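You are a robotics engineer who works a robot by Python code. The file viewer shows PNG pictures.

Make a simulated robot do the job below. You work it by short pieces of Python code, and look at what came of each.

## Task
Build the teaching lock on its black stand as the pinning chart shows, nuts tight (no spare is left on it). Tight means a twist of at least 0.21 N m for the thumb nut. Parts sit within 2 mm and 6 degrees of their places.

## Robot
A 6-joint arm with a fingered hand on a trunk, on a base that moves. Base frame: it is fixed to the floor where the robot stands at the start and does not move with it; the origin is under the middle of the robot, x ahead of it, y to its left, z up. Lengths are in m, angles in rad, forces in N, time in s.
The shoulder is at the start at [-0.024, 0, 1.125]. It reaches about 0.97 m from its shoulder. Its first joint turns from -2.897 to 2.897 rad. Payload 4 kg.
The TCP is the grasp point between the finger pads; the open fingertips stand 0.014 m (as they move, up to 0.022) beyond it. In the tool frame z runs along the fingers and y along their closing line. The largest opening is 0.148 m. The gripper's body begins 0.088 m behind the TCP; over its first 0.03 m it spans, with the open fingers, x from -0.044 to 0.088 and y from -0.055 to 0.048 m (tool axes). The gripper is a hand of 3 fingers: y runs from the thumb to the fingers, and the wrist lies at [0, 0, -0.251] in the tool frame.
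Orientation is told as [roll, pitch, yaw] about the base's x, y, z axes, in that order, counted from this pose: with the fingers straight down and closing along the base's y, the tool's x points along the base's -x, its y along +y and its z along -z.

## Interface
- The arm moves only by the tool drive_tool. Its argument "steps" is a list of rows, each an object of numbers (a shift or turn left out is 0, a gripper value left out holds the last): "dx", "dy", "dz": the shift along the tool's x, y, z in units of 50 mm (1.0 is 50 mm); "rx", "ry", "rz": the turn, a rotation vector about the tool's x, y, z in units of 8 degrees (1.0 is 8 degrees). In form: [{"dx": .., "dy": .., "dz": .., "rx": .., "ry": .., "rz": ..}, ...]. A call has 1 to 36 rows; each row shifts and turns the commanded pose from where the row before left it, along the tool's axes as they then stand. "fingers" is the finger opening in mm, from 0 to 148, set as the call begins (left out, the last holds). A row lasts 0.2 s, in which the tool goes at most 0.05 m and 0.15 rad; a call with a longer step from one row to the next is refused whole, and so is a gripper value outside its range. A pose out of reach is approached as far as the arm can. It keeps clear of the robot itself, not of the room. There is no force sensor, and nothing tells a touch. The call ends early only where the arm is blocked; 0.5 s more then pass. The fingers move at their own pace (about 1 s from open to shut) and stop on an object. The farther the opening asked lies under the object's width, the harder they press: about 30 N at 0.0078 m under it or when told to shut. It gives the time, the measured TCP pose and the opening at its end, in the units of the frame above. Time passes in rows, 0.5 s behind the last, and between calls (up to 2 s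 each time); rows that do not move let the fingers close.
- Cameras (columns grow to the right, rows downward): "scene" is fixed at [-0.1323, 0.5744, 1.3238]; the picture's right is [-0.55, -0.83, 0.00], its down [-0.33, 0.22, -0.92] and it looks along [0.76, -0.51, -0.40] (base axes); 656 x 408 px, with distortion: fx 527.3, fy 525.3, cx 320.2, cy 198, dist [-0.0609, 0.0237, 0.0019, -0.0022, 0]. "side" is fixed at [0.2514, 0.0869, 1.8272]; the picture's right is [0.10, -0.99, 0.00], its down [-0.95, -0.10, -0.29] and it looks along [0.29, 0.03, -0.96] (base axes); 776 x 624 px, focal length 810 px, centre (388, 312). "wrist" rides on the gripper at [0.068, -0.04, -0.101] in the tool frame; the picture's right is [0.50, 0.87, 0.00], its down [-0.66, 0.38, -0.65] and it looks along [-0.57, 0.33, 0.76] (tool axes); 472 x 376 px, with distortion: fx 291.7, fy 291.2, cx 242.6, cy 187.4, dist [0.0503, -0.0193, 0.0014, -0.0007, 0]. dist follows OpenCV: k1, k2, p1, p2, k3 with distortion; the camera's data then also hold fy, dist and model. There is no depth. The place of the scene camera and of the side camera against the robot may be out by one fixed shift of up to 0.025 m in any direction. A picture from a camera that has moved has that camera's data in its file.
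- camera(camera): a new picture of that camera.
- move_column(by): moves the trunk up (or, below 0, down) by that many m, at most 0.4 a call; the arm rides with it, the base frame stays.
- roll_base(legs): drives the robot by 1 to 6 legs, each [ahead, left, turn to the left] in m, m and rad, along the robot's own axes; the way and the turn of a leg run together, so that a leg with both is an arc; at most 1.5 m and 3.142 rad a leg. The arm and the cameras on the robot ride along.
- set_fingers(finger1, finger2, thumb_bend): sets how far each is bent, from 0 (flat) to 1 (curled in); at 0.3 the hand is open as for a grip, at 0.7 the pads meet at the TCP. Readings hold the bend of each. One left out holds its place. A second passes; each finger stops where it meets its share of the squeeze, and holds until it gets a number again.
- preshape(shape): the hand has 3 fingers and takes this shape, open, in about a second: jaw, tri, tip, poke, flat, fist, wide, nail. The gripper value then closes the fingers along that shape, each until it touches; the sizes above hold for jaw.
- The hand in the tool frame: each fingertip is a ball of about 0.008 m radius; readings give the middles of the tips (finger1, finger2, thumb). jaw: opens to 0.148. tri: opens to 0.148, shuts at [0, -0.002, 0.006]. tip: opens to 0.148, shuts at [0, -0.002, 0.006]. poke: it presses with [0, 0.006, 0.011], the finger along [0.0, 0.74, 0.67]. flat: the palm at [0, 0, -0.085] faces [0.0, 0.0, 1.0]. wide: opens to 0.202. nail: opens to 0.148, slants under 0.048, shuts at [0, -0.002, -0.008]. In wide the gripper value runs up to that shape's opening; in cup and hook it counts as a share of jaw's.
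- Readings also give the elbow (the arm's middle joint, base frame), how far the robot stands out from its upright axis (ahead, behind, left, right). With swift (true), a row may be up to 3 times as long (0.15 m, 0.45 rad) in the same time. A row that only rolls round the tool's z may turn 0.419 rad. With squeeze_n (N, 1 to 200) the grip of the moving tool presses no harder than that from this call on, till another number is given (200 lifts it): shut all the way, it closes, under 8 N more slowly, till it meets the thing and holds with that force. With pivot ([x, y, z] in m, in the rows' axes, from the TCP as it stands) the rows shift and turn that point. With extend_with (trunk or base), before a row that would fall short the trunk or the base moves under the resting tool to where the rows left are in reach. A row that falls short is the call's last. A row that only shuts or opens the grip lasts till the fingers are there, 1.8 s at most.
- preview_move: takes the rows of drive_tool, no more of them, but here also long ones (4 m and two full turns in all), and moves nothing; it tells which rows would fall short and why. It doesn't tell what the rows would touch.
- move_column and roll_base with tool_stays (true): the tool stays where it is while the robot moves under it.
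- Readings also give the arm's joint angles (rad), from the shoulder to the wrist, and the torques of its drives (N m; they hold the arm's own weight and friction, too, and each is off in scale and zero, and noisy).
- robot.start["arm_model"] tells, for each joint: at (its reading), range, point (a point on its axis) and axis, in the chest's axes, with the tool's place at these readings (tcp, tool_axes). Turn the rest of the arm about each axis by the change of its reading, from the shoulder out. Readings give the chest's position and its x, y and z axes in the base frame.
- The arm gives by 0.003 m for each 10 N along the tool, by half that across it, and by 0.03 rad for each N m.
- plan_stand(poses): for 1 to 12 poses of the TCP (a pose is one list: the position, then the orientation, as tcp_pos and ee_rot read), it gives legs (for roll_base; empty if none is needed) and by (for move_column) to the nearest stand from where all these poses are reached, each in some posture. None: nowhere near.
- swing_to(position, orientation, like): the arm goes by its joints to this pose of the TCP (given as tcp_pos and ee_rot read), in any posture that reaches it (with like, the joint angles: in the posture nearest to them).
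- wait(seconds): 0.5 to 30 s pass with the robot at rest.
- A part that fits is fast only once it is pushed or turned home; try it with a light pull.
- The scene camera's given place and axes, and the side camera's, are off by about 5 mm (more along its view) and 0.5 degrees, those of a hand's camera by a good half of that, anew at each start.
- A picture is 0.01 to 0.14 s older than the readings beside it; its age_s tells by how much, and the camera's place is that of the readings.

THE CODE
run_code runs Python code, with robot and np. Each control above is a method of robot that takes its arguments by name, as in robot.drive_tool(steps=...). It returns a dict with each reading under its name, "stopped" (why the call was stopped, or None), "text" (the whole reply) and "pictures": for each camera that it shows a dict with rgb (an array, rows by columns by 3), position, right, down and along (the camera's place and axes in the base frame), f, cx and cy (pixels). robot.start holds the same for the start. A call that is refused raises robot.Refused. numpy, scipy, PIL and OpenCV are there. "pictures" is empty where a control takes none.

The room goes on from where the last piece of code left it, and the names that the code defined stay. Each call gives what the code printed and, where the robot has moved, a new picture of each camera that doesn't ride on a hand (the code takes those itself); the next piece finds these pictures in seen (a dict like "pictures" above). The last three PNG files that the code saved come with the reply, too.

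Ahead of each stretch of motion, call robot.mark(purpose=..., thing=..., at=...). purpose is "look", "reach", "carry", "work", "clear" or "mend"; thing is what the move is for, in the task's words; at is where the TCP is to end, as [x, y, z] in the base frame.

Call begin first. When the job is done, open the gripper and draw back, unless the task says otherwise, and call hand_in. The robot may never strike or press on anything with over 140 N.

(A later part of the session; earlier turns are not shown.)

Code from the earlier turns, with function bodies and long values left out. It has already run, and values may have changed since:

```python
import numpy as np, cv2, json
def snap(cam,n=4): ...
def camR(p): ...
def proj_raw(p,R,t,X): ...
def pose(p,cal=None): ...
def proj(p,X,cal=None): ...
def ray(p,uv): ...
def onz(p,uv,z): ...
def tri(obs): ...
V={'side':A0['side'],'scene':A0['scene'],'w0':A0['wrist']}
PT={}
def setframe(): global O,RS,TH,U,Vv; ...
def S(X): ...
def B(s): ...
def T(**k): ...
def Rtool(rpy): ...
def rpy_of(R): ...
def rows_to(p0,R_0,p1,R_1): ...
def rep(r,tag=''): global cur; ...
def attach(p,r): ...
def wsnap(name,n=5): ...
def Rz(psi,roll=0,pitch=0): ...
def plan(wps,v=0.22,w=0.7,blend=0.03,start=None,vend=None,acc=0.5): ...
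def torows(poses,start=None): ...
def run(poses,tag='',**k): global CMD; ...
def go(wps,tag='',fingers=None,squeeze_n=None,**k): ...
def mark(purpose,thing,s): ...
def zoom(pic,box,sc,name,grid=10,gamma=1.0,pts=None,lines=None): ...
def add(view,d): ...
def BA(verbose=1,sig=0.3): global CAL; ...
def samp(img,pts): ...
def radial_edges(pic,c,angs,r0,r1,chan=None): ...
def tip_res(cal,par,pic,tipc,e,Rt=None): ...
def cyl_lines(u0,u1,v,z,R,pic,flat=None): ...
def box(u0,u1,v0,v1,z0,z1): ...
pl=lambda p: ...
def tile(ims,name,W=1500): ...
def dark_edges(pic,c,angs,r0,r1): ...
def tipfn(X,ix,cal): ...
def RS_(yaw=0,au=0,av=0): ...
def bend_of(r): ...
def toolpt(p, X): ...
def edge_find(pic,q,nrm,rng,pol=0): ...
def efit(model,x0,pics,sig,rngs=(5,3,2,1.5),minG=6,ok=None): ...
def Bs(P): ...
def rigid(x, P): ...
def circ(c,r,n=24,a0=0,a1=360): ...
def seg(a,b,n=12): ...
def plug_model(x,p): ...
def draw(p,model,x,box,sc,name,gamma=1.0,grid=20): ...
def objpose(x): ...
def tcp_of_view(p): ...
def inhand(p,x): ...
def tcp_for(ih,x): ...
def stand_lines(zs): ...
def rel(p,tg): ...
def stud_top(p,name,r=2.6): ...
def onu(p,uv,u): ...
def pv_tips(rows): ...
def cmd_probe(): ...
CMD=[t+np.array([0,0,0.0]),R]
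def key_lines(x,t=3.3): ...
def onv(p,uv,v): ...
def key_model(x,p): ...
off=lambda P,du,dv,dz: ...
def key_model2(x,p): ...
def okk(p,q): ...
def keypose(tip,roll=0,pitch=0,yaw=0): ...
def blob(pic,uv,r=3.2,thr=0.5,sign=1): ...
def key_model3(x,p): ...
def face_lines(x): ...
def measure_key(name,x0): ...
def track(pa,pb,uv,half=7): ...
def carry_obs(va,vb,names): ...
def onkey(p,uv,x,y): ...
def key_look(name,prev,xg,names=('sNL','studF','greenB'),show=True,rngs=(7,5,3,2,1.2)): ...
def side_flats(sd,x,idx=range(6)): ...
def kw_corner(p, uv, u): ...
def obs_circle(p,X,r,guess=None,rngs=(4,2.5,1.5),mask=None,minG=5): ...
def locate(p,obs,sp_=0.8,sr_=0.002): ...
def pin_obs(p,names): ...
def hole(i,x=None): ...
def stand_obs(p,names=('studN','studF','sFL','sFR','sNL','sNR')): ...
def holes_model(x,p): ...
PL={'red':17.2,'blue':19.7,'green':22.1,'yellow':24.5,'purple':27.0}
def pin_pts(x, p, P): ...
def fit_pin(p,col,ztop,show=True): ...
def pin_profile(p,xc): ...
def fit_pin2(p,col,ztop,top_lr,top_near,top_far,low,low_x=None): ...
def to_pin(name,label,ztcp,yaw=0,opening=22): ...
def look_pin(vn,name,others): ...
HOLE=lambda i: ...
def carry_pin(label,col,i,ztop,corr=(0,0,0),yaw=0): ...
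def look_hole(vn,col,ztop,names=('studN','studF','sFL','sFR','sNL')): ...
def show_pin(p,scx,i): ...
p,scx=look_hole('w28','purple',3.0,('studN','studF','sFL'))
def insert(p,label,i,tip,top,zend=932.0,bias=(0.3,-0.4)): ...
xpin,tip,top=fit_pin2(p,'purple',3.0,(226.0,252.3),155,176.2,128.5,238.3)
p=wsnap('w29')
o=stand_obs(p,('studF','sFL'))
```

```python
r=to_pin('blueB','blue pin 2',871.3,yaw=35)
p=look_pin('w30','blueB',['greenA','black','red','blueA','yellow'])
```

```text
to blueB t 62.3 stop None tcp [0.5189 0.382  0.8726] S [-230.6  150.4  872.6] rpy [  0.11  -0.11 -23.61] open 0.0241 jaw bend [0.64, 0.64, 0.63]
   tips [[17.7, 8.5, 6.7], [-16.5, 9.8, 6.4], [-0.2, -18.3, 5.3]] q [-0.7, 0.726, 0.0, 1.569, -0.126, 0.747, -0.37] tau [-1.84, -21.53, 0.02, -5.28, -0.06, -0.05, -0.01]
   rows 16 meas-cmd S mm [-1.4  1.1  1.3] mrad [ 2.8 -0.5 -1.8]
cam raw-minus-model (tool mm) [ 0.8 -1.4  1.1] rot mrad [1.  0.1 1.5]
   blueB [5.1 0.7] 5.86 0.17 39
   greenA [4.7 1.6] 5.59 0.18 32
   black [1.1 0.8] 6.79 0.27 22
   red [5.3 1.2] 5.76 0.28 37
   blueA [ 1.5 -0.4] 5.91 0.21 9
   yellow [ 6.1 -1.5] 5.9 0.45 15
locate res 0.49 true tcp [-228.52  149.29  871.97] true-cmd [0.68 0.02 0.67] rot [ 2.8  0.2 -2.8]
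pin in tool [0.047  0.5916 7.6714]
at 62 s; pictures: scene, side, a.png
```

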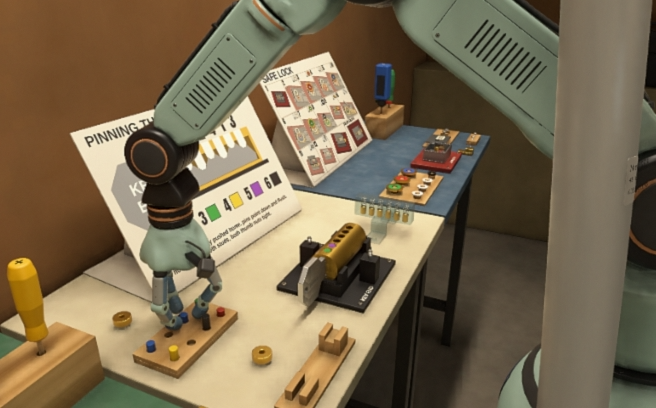

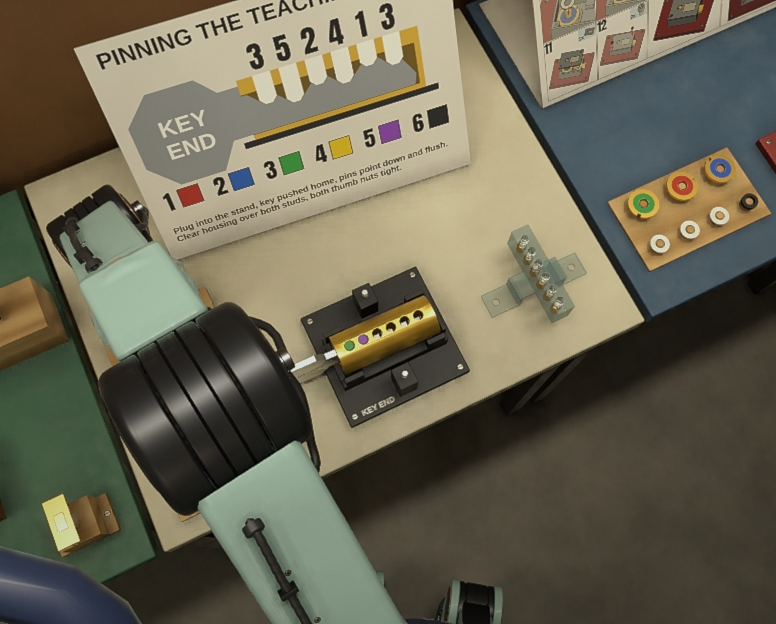

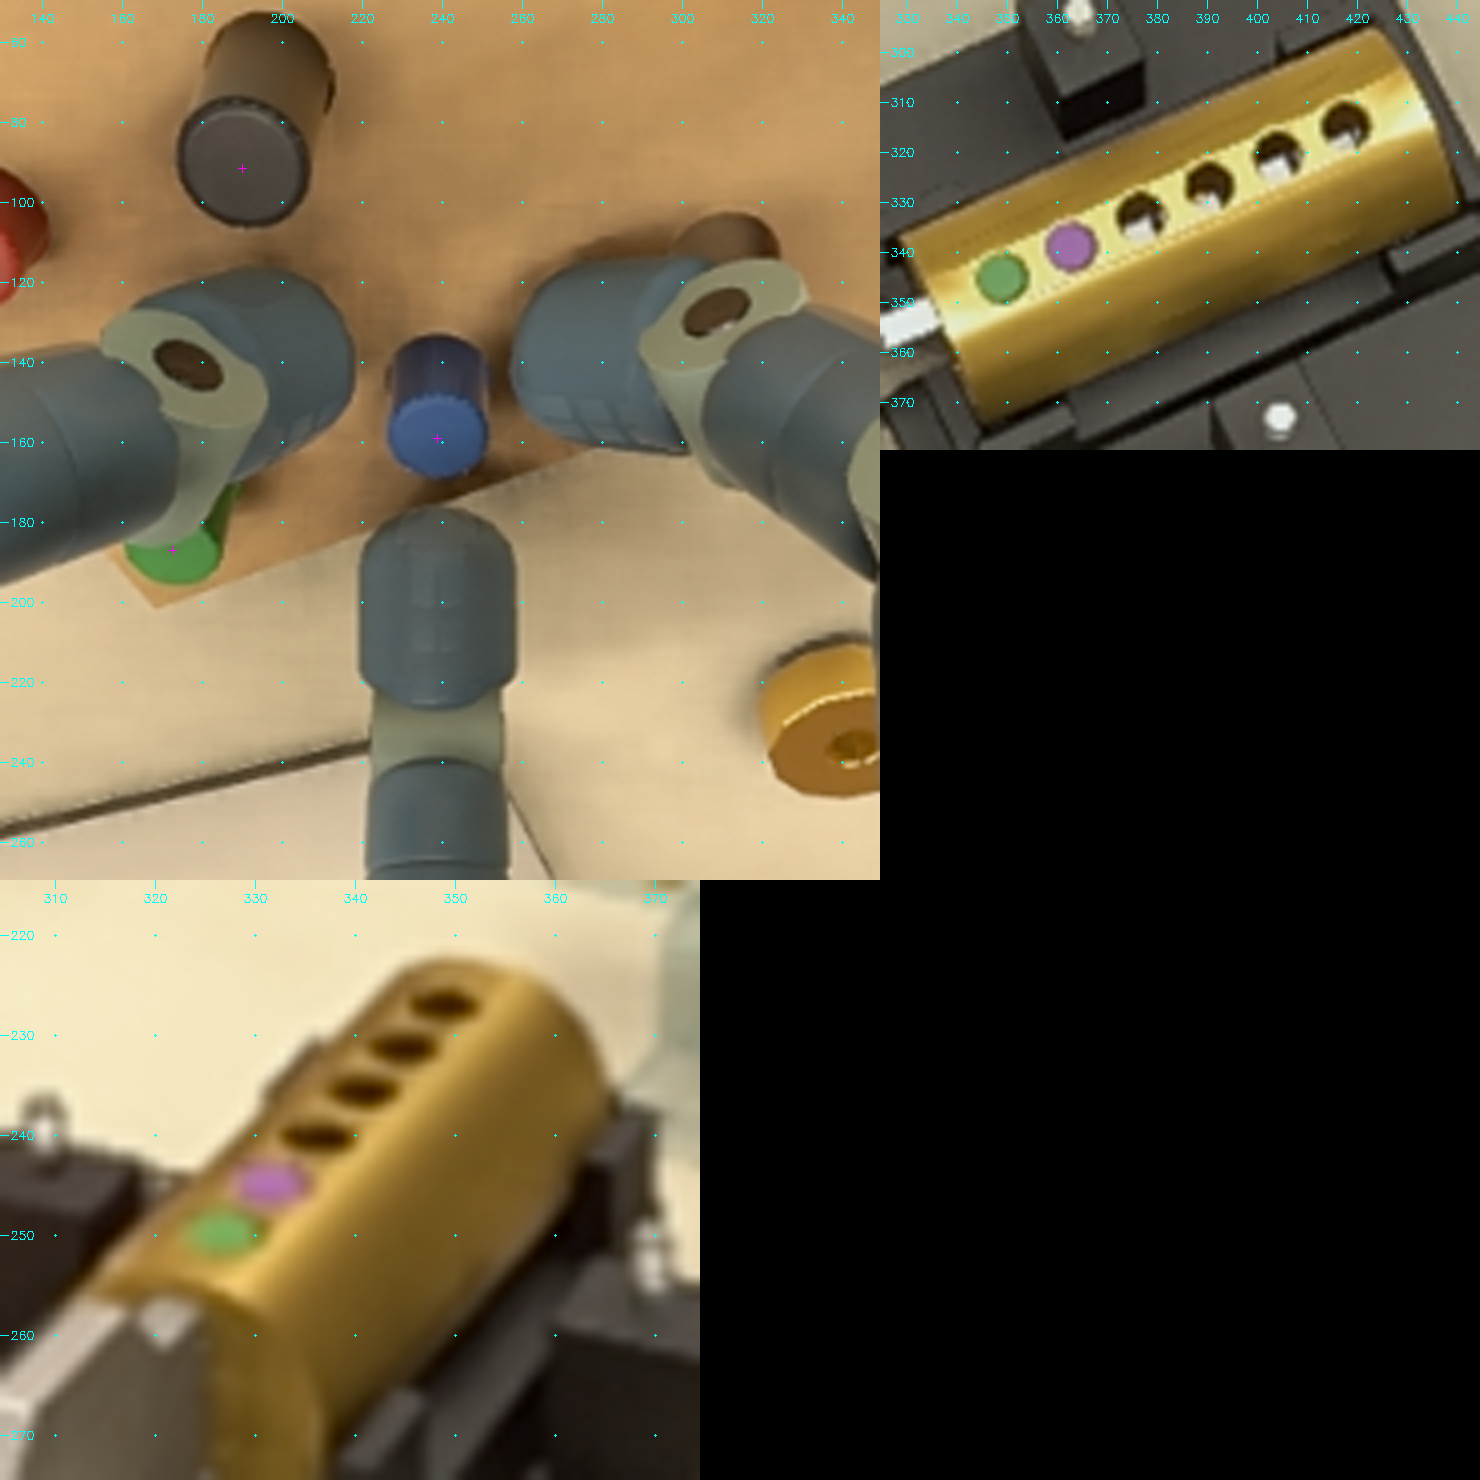

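```python
r=carry_pin('blue pin 2','blue',2,6.3,corr=(-0.2,0.3,-1.4),yaw=0)
p,scx=look_hole('w31','blue',6.3,('studN','studF','sFL')); show_pin(p,scx,2)
```

```text
blue pin 2 over hole 3 t 66.6 stop None tcp [0.5073 0.1173 0.946 ] S [-11.    2.2 946. ] rpy [  0.     0.06 -58.38] open 0.0088 jaw bend [0.69, 0.68, 0.67]
   tips [[9.4, 4.8, 5.3], [-10.8, 5.5, 5.6], [0.2, -12.2, 6.2]] q [-0.234, 0.309, 0.0, 2.059, -0.052, 0.646, -0.278] tau [-0.5, -14.76, 0.15, -5.46, -0.11, -0.01, -0.06]
   rows 19 meas-cmd S mm [-0.3  2.   0.1] mrad [-0.   1.   2.1]
cam raw-minus-model (tool mm) [ 0.1 -3.3  0.9] rot mrad [-1.2  1.  -0.5]
   studN [128.2  90.2] [0.8 3.6] 3.05 0.08 40
   studF [302.3 171.7] [-0.8 -2.1] 2.55 0.0 1
   sFL [376.1  52. ] [0.5 1.1] 2.58 0.38 40
Traceback (most recent call last):
  File "code58", line 7, in locate
    s=least_squares(f,np.zeros(6),x_scale=0.001,loss='soft_l1',f_scale=2); f(s.x)
  File "code58", line 6, in f
    p['d']=d; return np.r_[((proj(p,X)-uv)/0.3).ravel(),(d[:3]-np.cross(d[3:],lever))/(sp_/1000),d[3:]/sr_]
                             ~~~~^^^^^
  File "code6", line 25, in proj
    R,t=pose(p,cal); return proj_raw(p,R,t,X)
                            ~~~~~~~~^^^^^^^^^
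  File "code6", line 9, in proj_raw
    X=np.atleast_2d(X); c=(X-t)@R
                           ~^~
ValueError: operands could not be broadcast together with shapes (1,0) (3,)
at 67 s; pictures: scene, side
```

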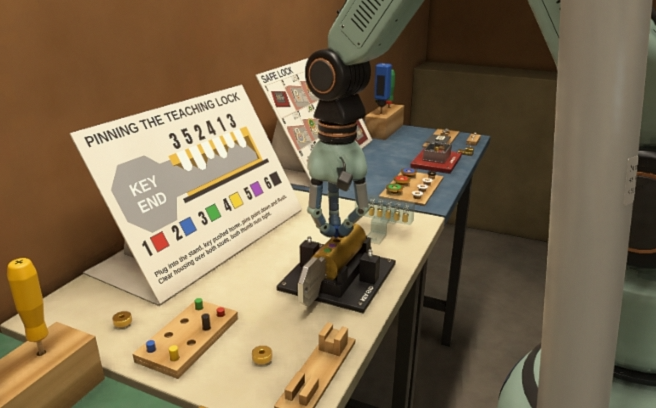

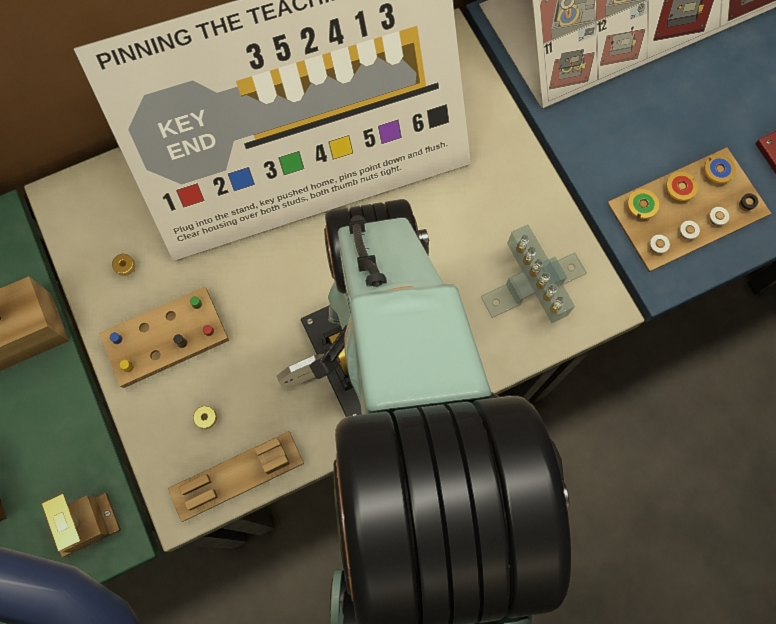

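```python
p=V['w31']; p.pop('d',None)
def stand_obs(p,names=('studN','studF','sFL','sFR','sNL','sNR')):
    o={}
    for n in names:
        c0=proj(p,PT[n])[0]
        if not(8<c0[0]<464 and 8<c0[1]<368): continue
        r0=2.9 if n.startswith('stud') else 3.9
        c,r_,e,k=obs_circle(p,PT[n],r0,None,rngs=(4,3,2,1.2))
        print('  ',n,np.round(c,1),np.round(c-c0,1),round(r_,2),round(e,2),k)
        if e<0.45 and k>=25 and abs(r_/r0-1)<0.15: o[n]=c
    return o
o=stand_obs(p); 
if o: locate(p,o)
scx=snap('scene',4); show_pin(p,scx,2)
tile([zoom(p,(c[0]-15,c[1]-15,c[0]+15,c[1]+15),14,None,grid=5,gamma=0.7,pts=c) for c in proj(p,np.array([PT[n] for n in ('studN','sFL','sNL')]))],'b.png')
```

```text
studN [128.2  90.2] [0.8 3.6] 3.04 0.08 40
   studF [297. 171.] [-6.1 -2.7] 4.27 0.26 17
   sFL [376.1  52. ] [0.5 1.1] 2.58 0.42 40
   sFR [254.5 197.7] [-1.   2.2] 3.91 0.13 10
   sNR [106.4 133. ] [0.9 2.2] 3.28 0.15 40
locate res 0.09 true tcp [-12.22   1.34 945.47] true-cmd [-1.57  1.15 -0.43] rot [0.  1.3 1.7]
at 67 s; pictures: a.png
```

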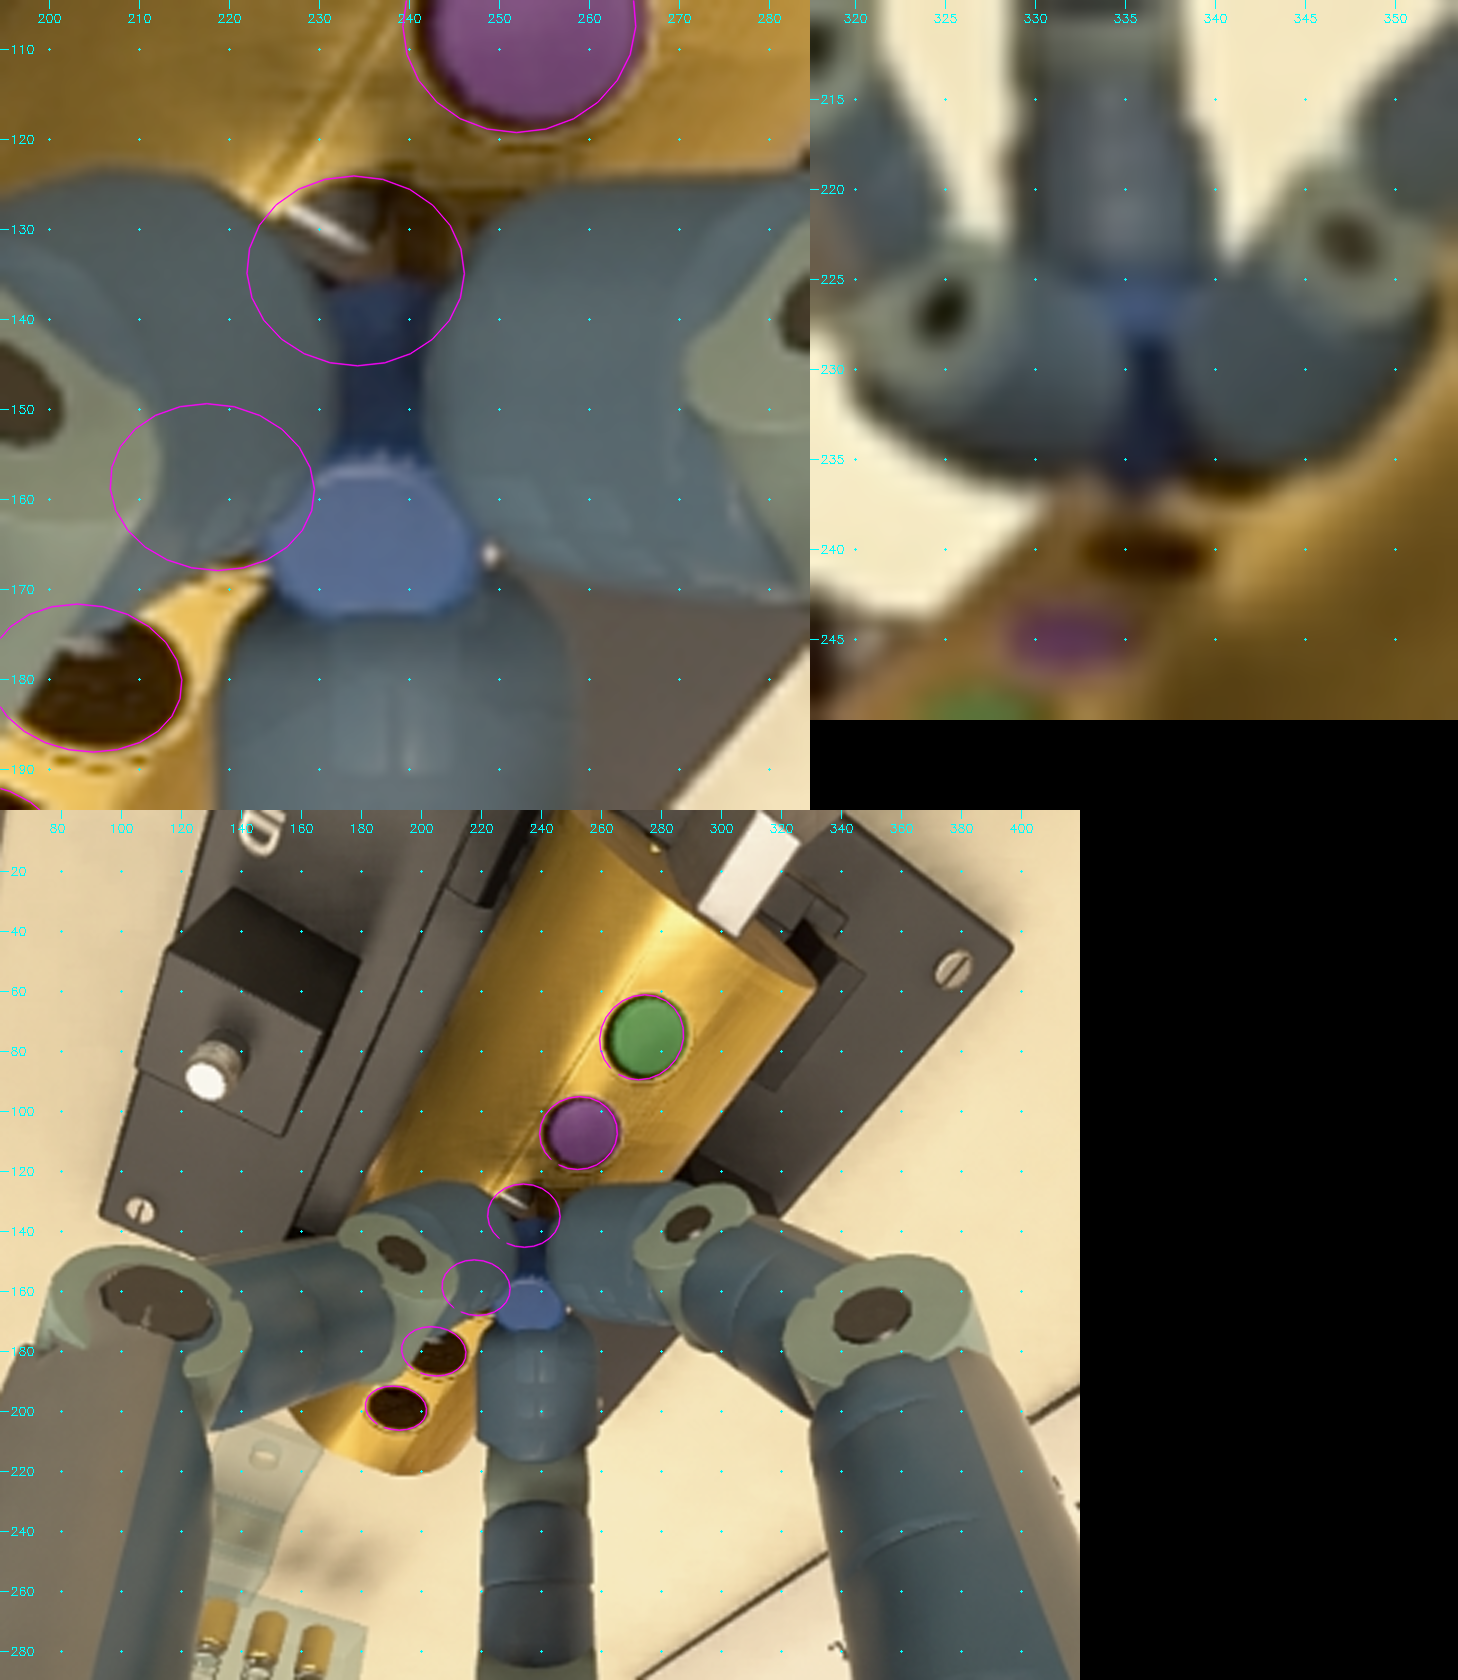

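```python
xpin,tip,top=fit_pin2(p,'blue',6.3,(223.8,248.3),155.0,175.8,135.5,237)
print(HOLE(2))
q=proj(scx,np.array([B(tip),B(top),B(HOLE(2))])); print(q)
```

```text
pin [-1.   -0.29  3.32 -1.49  0.83] res [-1.4  1.7 -0.2 -0.2 -0.5  0.5 -1.8 -0.2 -2.  -0.1  0.1] tip [-11.53   1.56 922.46] top [-11.22   1.05 942.15]
[ -9.75     0.1907 913.9   ]
[[335.2271 236.2002]
 [335.7404 225.5592]
 [336.3436 240.4596]]
at 67 s; pictures: none, as the robot has not moved
```

```python
r=insert(p,'blue pin 2',2,tip,top,zend=931.5,bias=(0.1,-0.1))
p=wsnap('w32'); o=stand_obs(p,('studN','studF','sFL')); 
if o: locate(p,o)
scx=snap('scene',4); show_pin(p,scx,2)
```

```text
offset [ 1.78 -1.37] corr [ 1.79 -1.32]
blue pin 2 into hole t 68.1 stop None tcp [0.5069 0.1137 0.9323] S [ -8.1   0.  932.3] rpy [  0.11  -0.06 -58.38] open 0.01 jaw bend [0.69, 0.69, 0.67]
   tips [[9.9, 5.3, 5.4], [-10.5, 5.9, 5.1], [0.2, -12.2, 6.2]] q [-0.227, 0.33, 0.0, 2.068, -0.052, 0.613, -0.283] tau [1.09, -12.71, -0.09, -4.55, -0.45, -0.22, -0.08]
   rows 6 meas-cmd S mm [0.8 1.1 1.4] mrad [ 2.  -1.   2.1]
cam raw-minus-model (tool mm) [ 1.2 -1.8 -2.4] rot mrad [ 1.6 -2.  -0.9]
   studN [125.6  98.7] [0.4 3.3] 2.97 0.07 40
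   studF [310.4 188.2] [-2.3  2.3] 2.94 0.31 34
   sFL [386.7  56.7] [-3.1  1.8] 2.48 0.29 40
locate res 0.3 true tcp [-10.19  -0.42 932.91] true-cmd [-1.33  0.7   1.98] rot [ 1.1 -0.7  4.2]
at 68 s; pictures: scene, side, a.png
```

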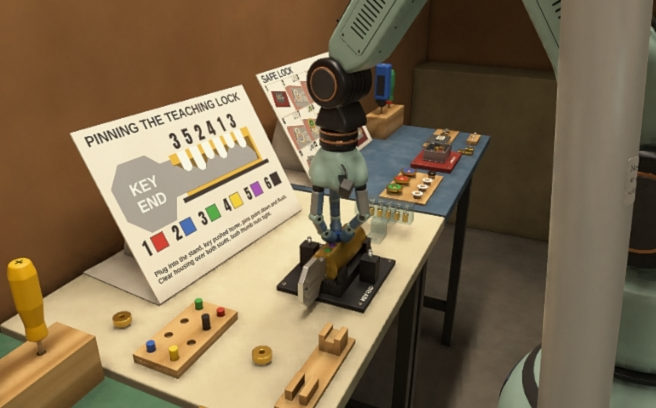

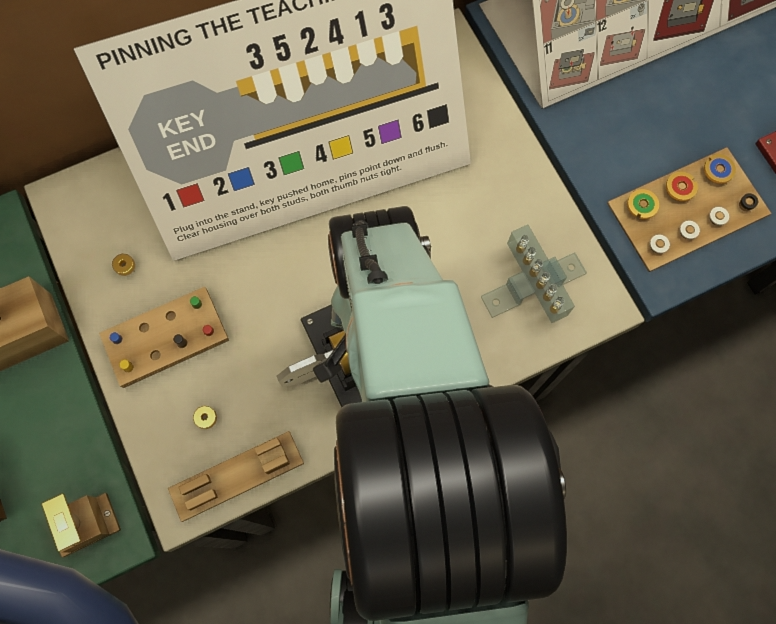

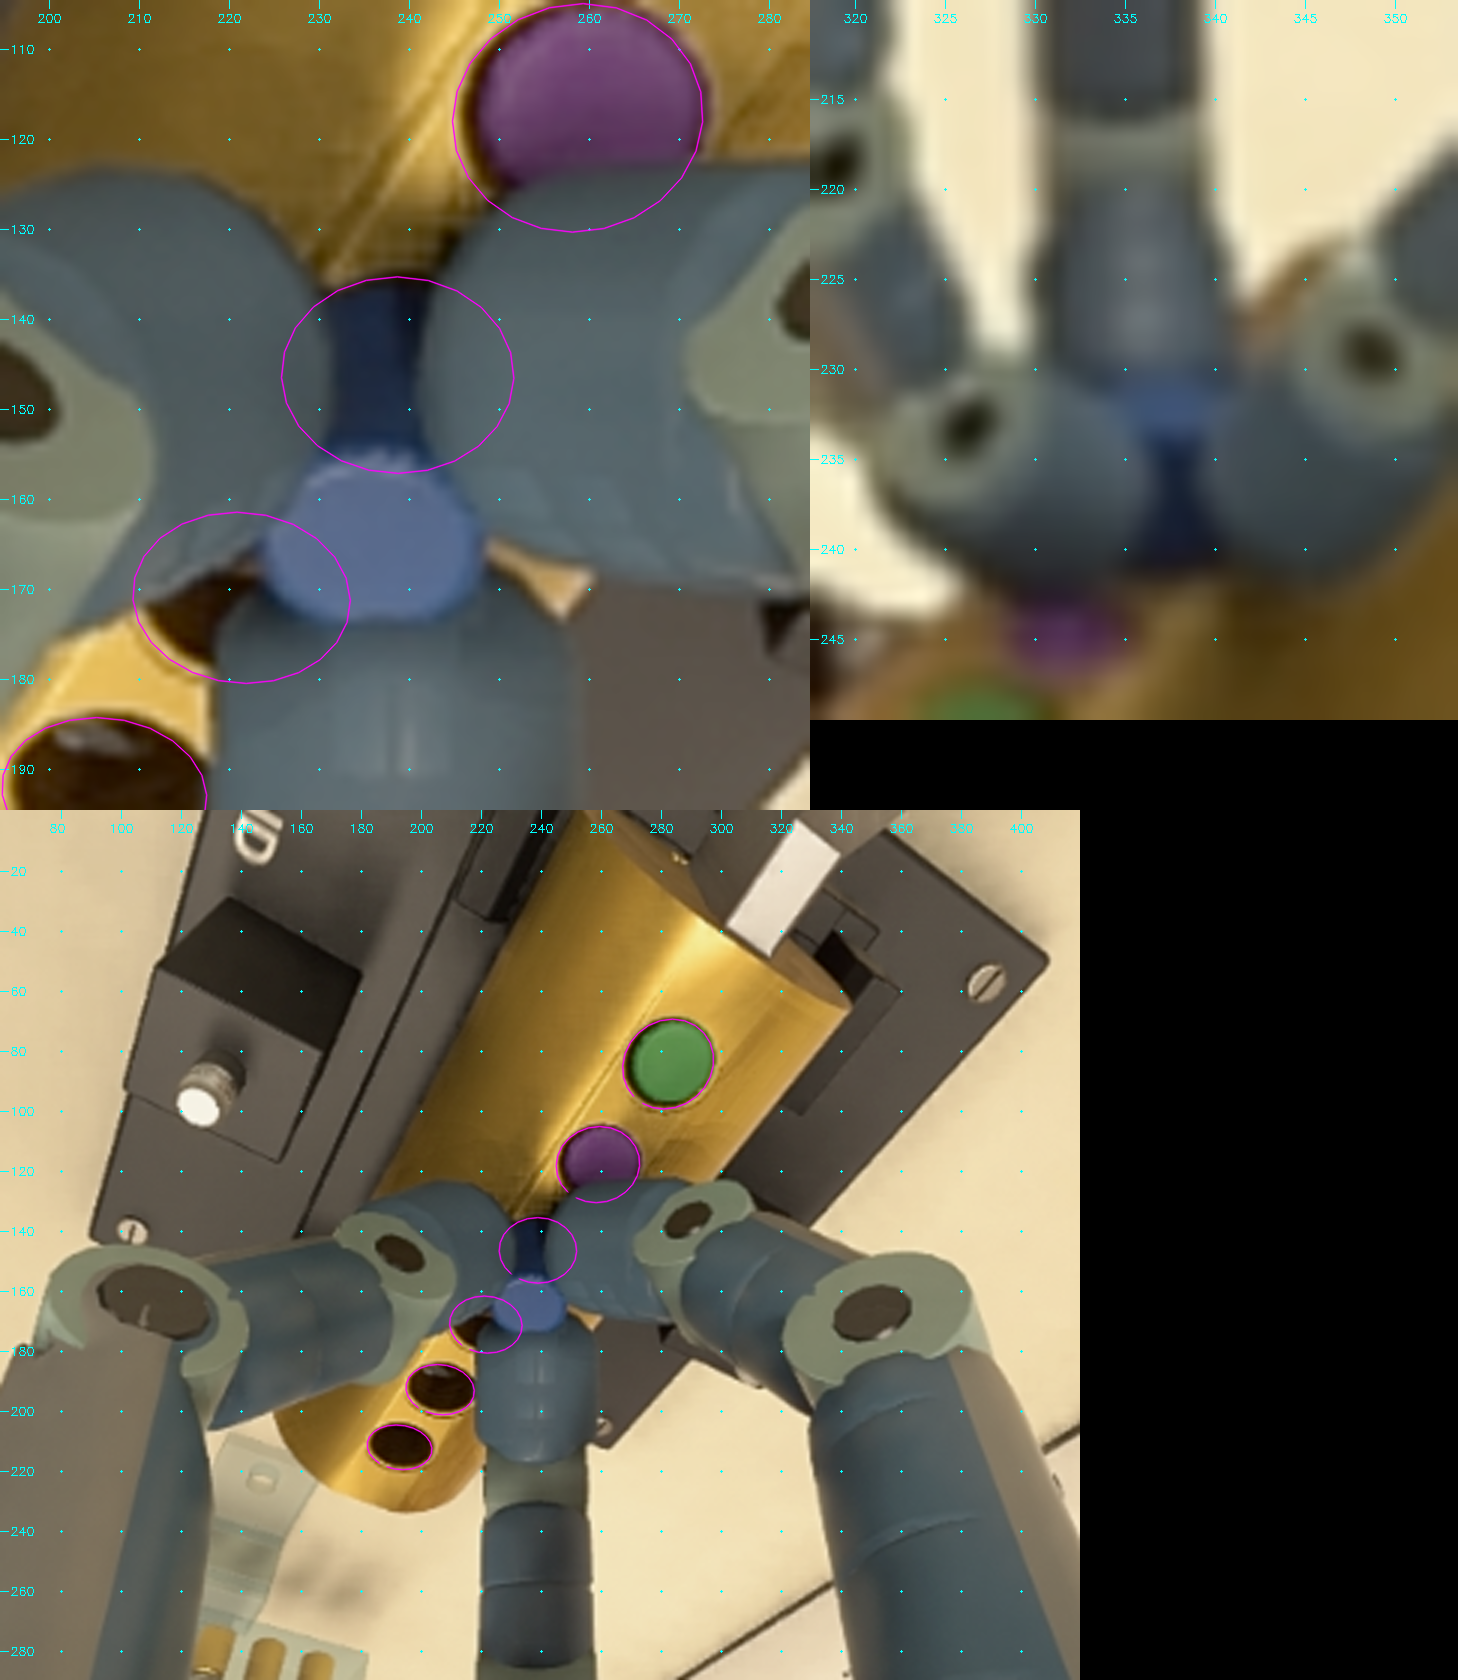

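```python
P0_=(CMD[0].copy(),CMD[1].copy())
r=run([off(P0_,-0.5,1.0,-1.6)],'seat blue')
p=wsnap('w33'); o=stand_obs(p,('studN','studF','sFL')); 
if o: locate(p,o)
scx=snap('scene',4); show_pin(p,scx,2)
```

```text
seat blue t 68.7 stop None tcp [0.5052 0.1151 0.9315] S [-10.2  -0.7 931.5] rpy [  0.11   0.06 -58.38] open 0.0102 jaw bend [0.69, 0.68, 0.67]
   tips [[8.9, 3.7, 5.2], [-10.7, 5.2, 5.1], [0.3, -13.1, 5.7]] q [-0.229, 0.335, 0.0, 2.068, -0.051, 0.609, -0.283] tau [-0.4, -13.28, 0.02, -3.63, -0.3, -0.22, 0.09]
   rows 1 meas-cmd S mm [-0.8 -0.6  2.2] mrad [2.  1.  2.1]
cam raw-minus-model (tool mm) [ 0.1 -0.6 -0.6] rot mrad [-0.4 -1.4 -0.3]
   studN [122.5 100.8] [-2.5  0. ] 3.04 0.05 40
   studF [311.7 190.8] [0.1 1.2] 3.23 0.18 39
   sFL [387.6  58.9] [-0.5 -0.5] 3.56 0.08 40
locate res 0.5 true tcp [ -9.95   0.03 930.23] true-cmd [-0.58  0.15  0.9 ] rot [2.8 2.6 1.6]
at 69 s; pictures: scene, side, a.png
```

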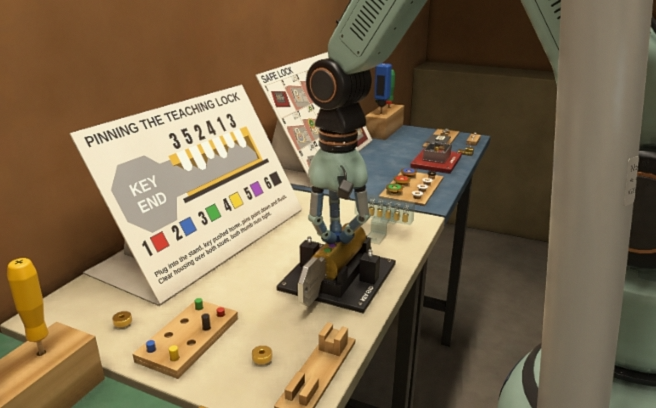

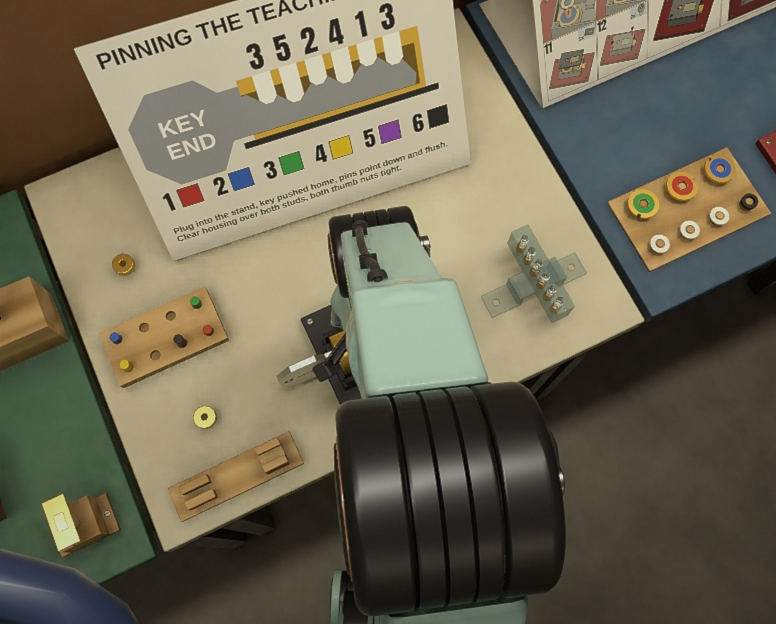

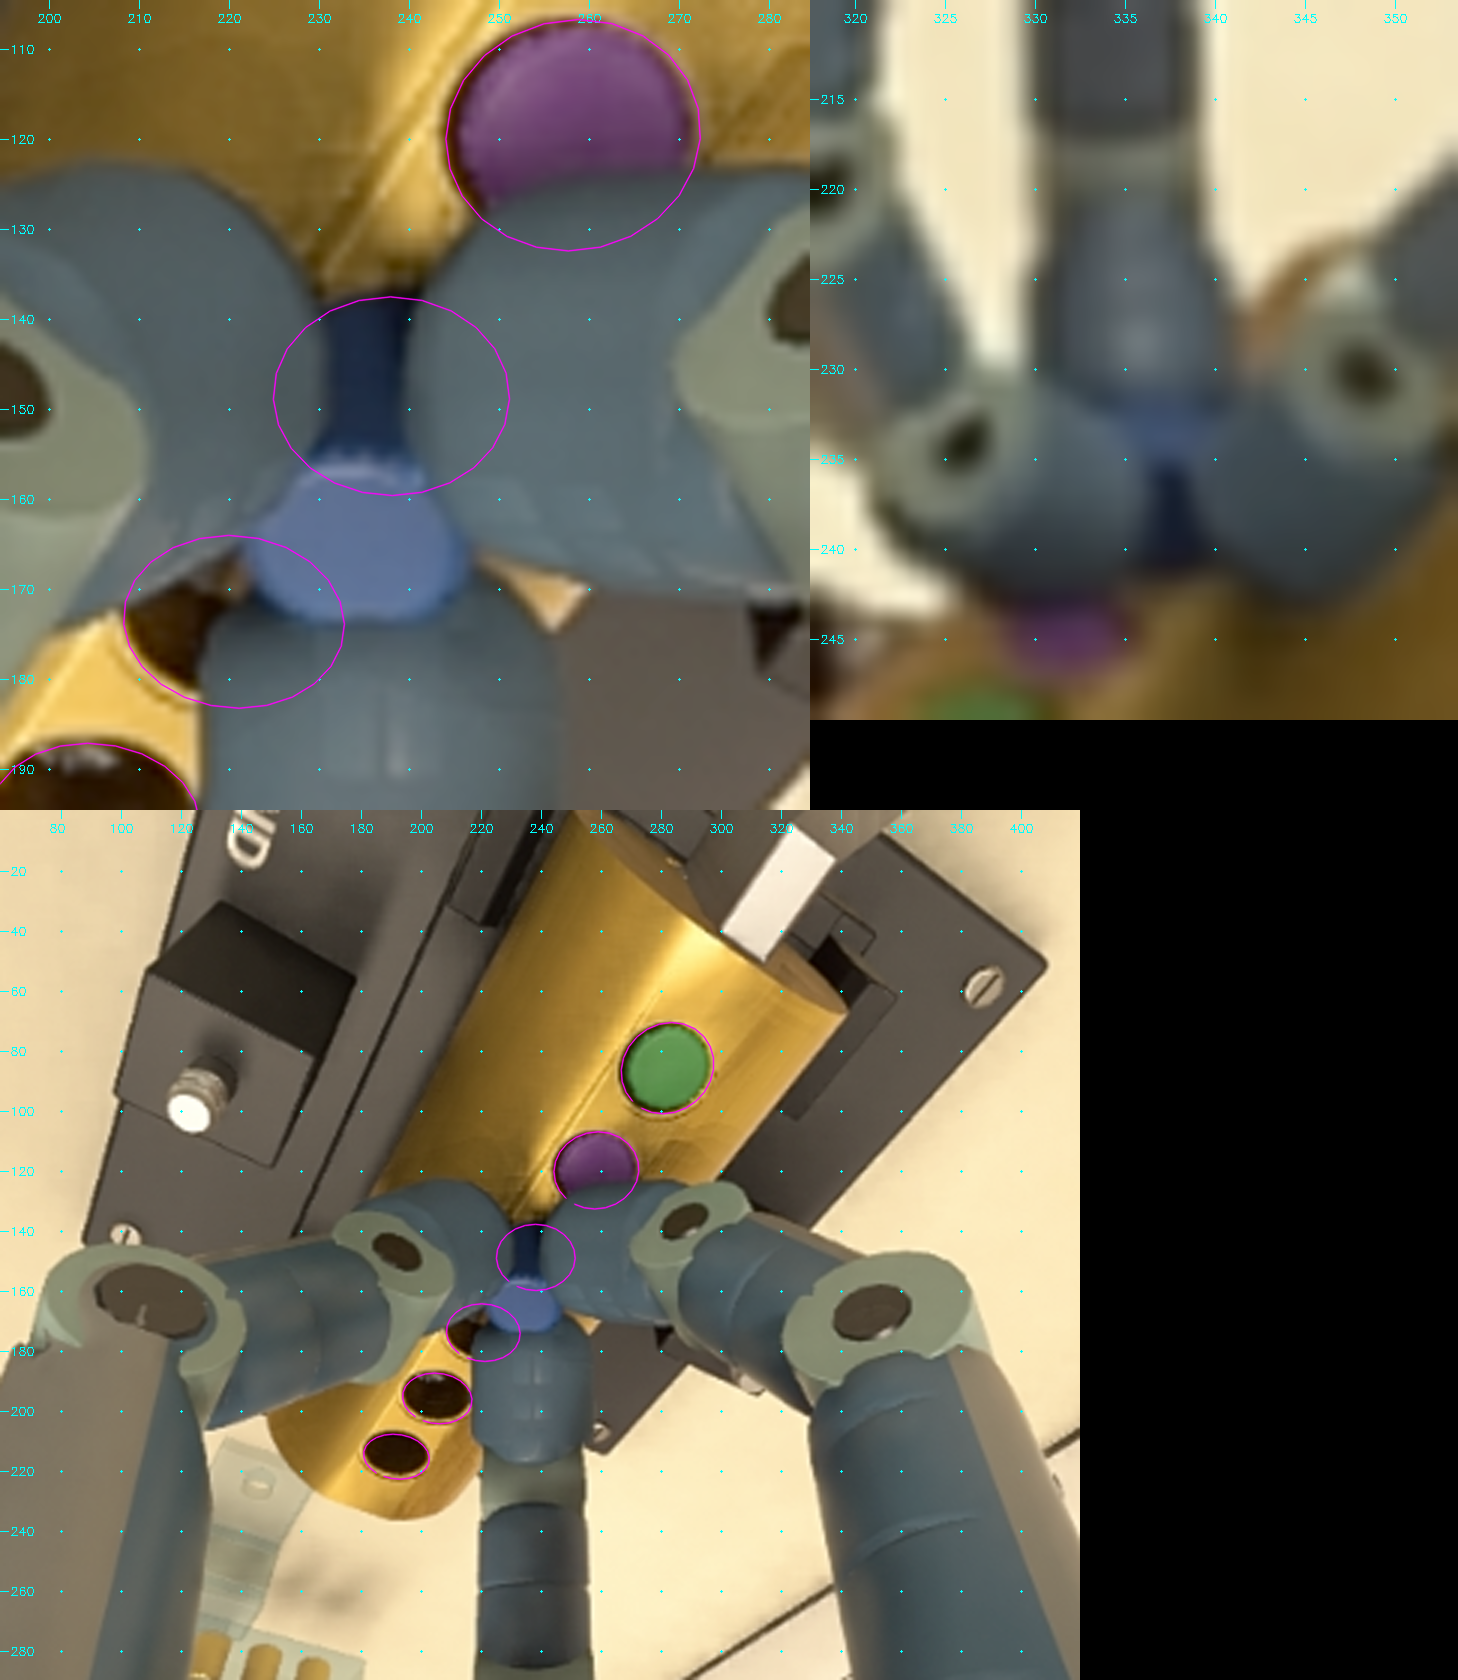

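```python
r=to_pin('yellow','yellow pin 4',873.0,yaw=0)
p=look_pin('w34','yellow',['greenA','black','red','blueA'])
```

```text
to yellow t 73.1 stop None tcp [0.4478 0.4204 0.8734] S [-300.5  109.9  873.4] rpy [  0.    -0.06 -58.38] open 0.0225 jaw bend [0.64, 0.64, 0.64]
   tips [[16.8, 9.4, 6.1], [-16.6, 9.9, 5.6], [0.3, -18.5, 6.2]] q [-0.841, 0.688, 0.0, 1.676, -0.157, 0.696, 0.405] tau [-2.51, -20.38, 0.13, -5.44, 0.04, -0.1, -0.02]
   rows 17 meas-cmd S mm [0.6 0.8 0.4] mrad [ 0.  -1.   2.1]
cam raw-minus-model (tool mm) [-0.4 -1.7  0.6] rot mrad [1.9 0.1 0.4]
   yellow [ 4.2 -0.3] 5.75 0.24 40
   greenA [2.3 0.4] 5.65 0.11 30
   black [2.9 0.1] 5.78 0.2 37
   red [2.5 0. ] 5.89 0.13 38
   blueA [ 4.  -0.9] 6.0 0.14 37
locate res 0.49 true tcp [-299.    108.58  872.96] true-cmd [ 2.12 -0.51 -0.04] rot [ 0.3 -0.2  2.1]
pin in tool [1.8215 1.0144 3.6238]
at 73 s; pictures: scene, side, a.png
```

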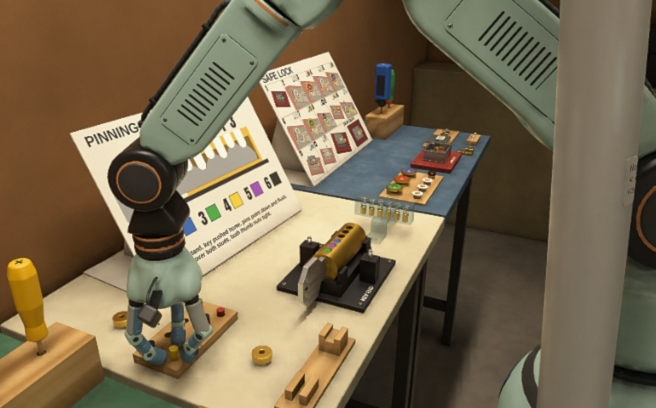

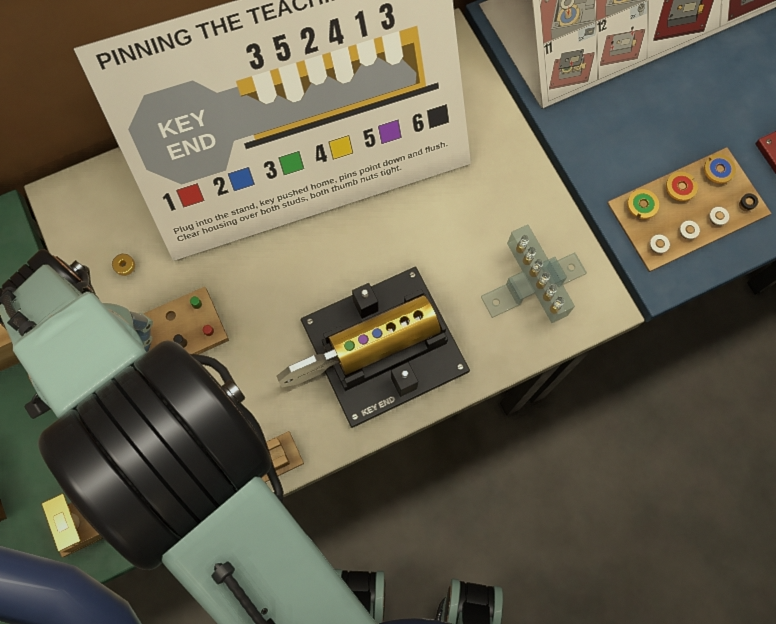

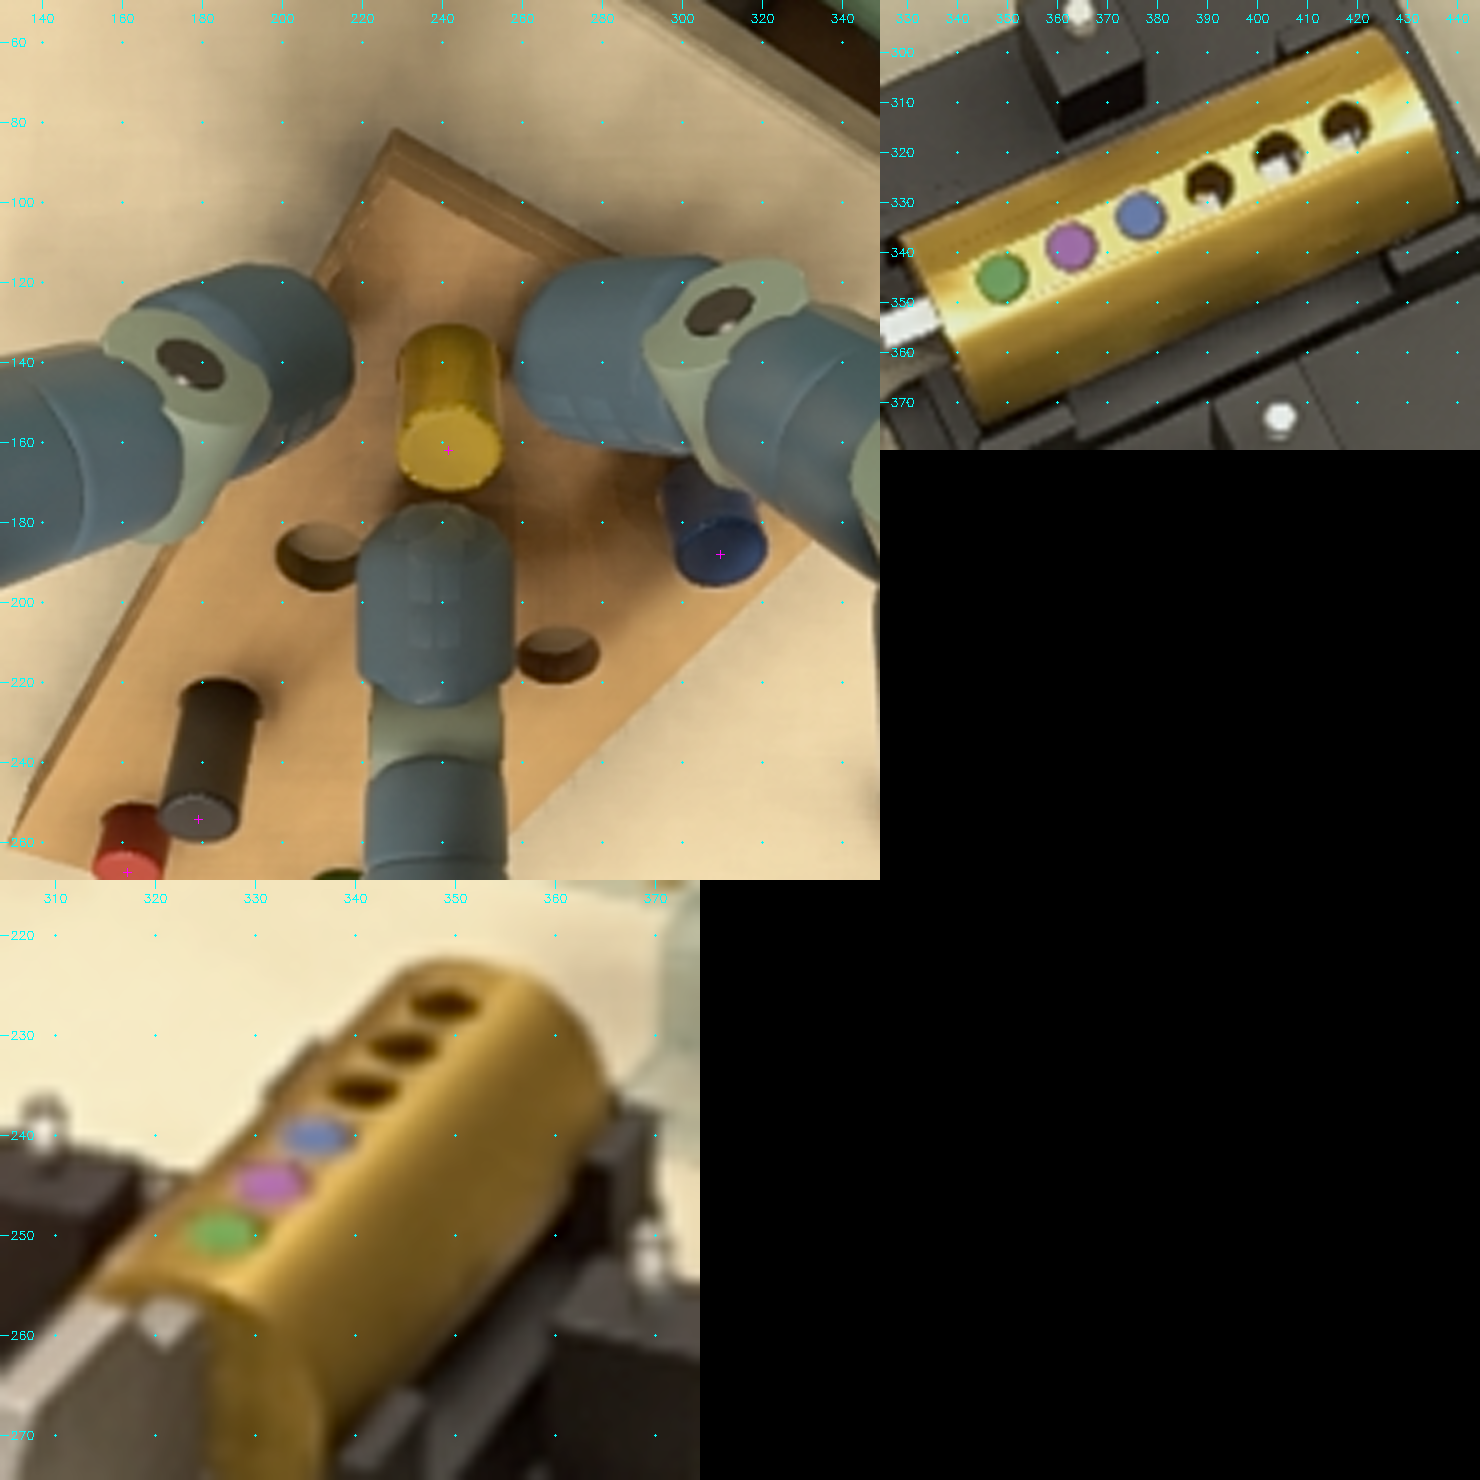

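```python
r=carry_pin('yellow pin 4','yellow',3,3.0,corr=(-2.0,1.1,0.3),yaw=0)
def look_hole(vn,names=('studN','studF','sFL')):
    p=wsnap(vn); o=stand_obs(p,names)
    if o: locate(p,o)
    return p,snap('scene',4)
p,scx=look_hole('w35'); show_pin(p,scx,3)
```

```text
yellow pin 4 over hole 4 t 77.7 stop None tcp [0.5158 0.1006 0.9474] S [  7.7   0.8 947.4] rpy [  0.     0.06 -58.38] open 0.0081 jaw bend [0.68, 0.68, 0.67]
   tips [[10.5, 6.9, 6.1], [-10.2, 5.9, 6.2], [-0.3, -12.1, 6.1]] q [-0.192, 0.312, 0.0, 2.037, -0.042, 0.661, -0.328] tau [-0.25, -14.41, 0.04, -5.27, -0.09, -0.05, 0.0]
   rows 21 meas-cmd S mm [0.4 0.8 0. ] mrad [-0.   1.   2.1]
cam raw-minus-model (tool mm) [-0.3 -0.4 -1.8] rot mrad [ 1.2 -0.7 -0.1]
   studN [141.   53.9] [-1.4  0.7] 3.01 0.09 40
   studF [320.2 151.9] [-3.8 -0.3] 2.91 0.26 12
   sFL [400.2  22.7] [-0.3  0. ] 3.44 0.1 40
locate res 0.08 true tcp [  7.45   1.1  946.78] true-cmd [ 0.1   1.15 -0.62] rot [0.4 0.7 1. ]
at 78 s; pictures: scene, side, a.png
```

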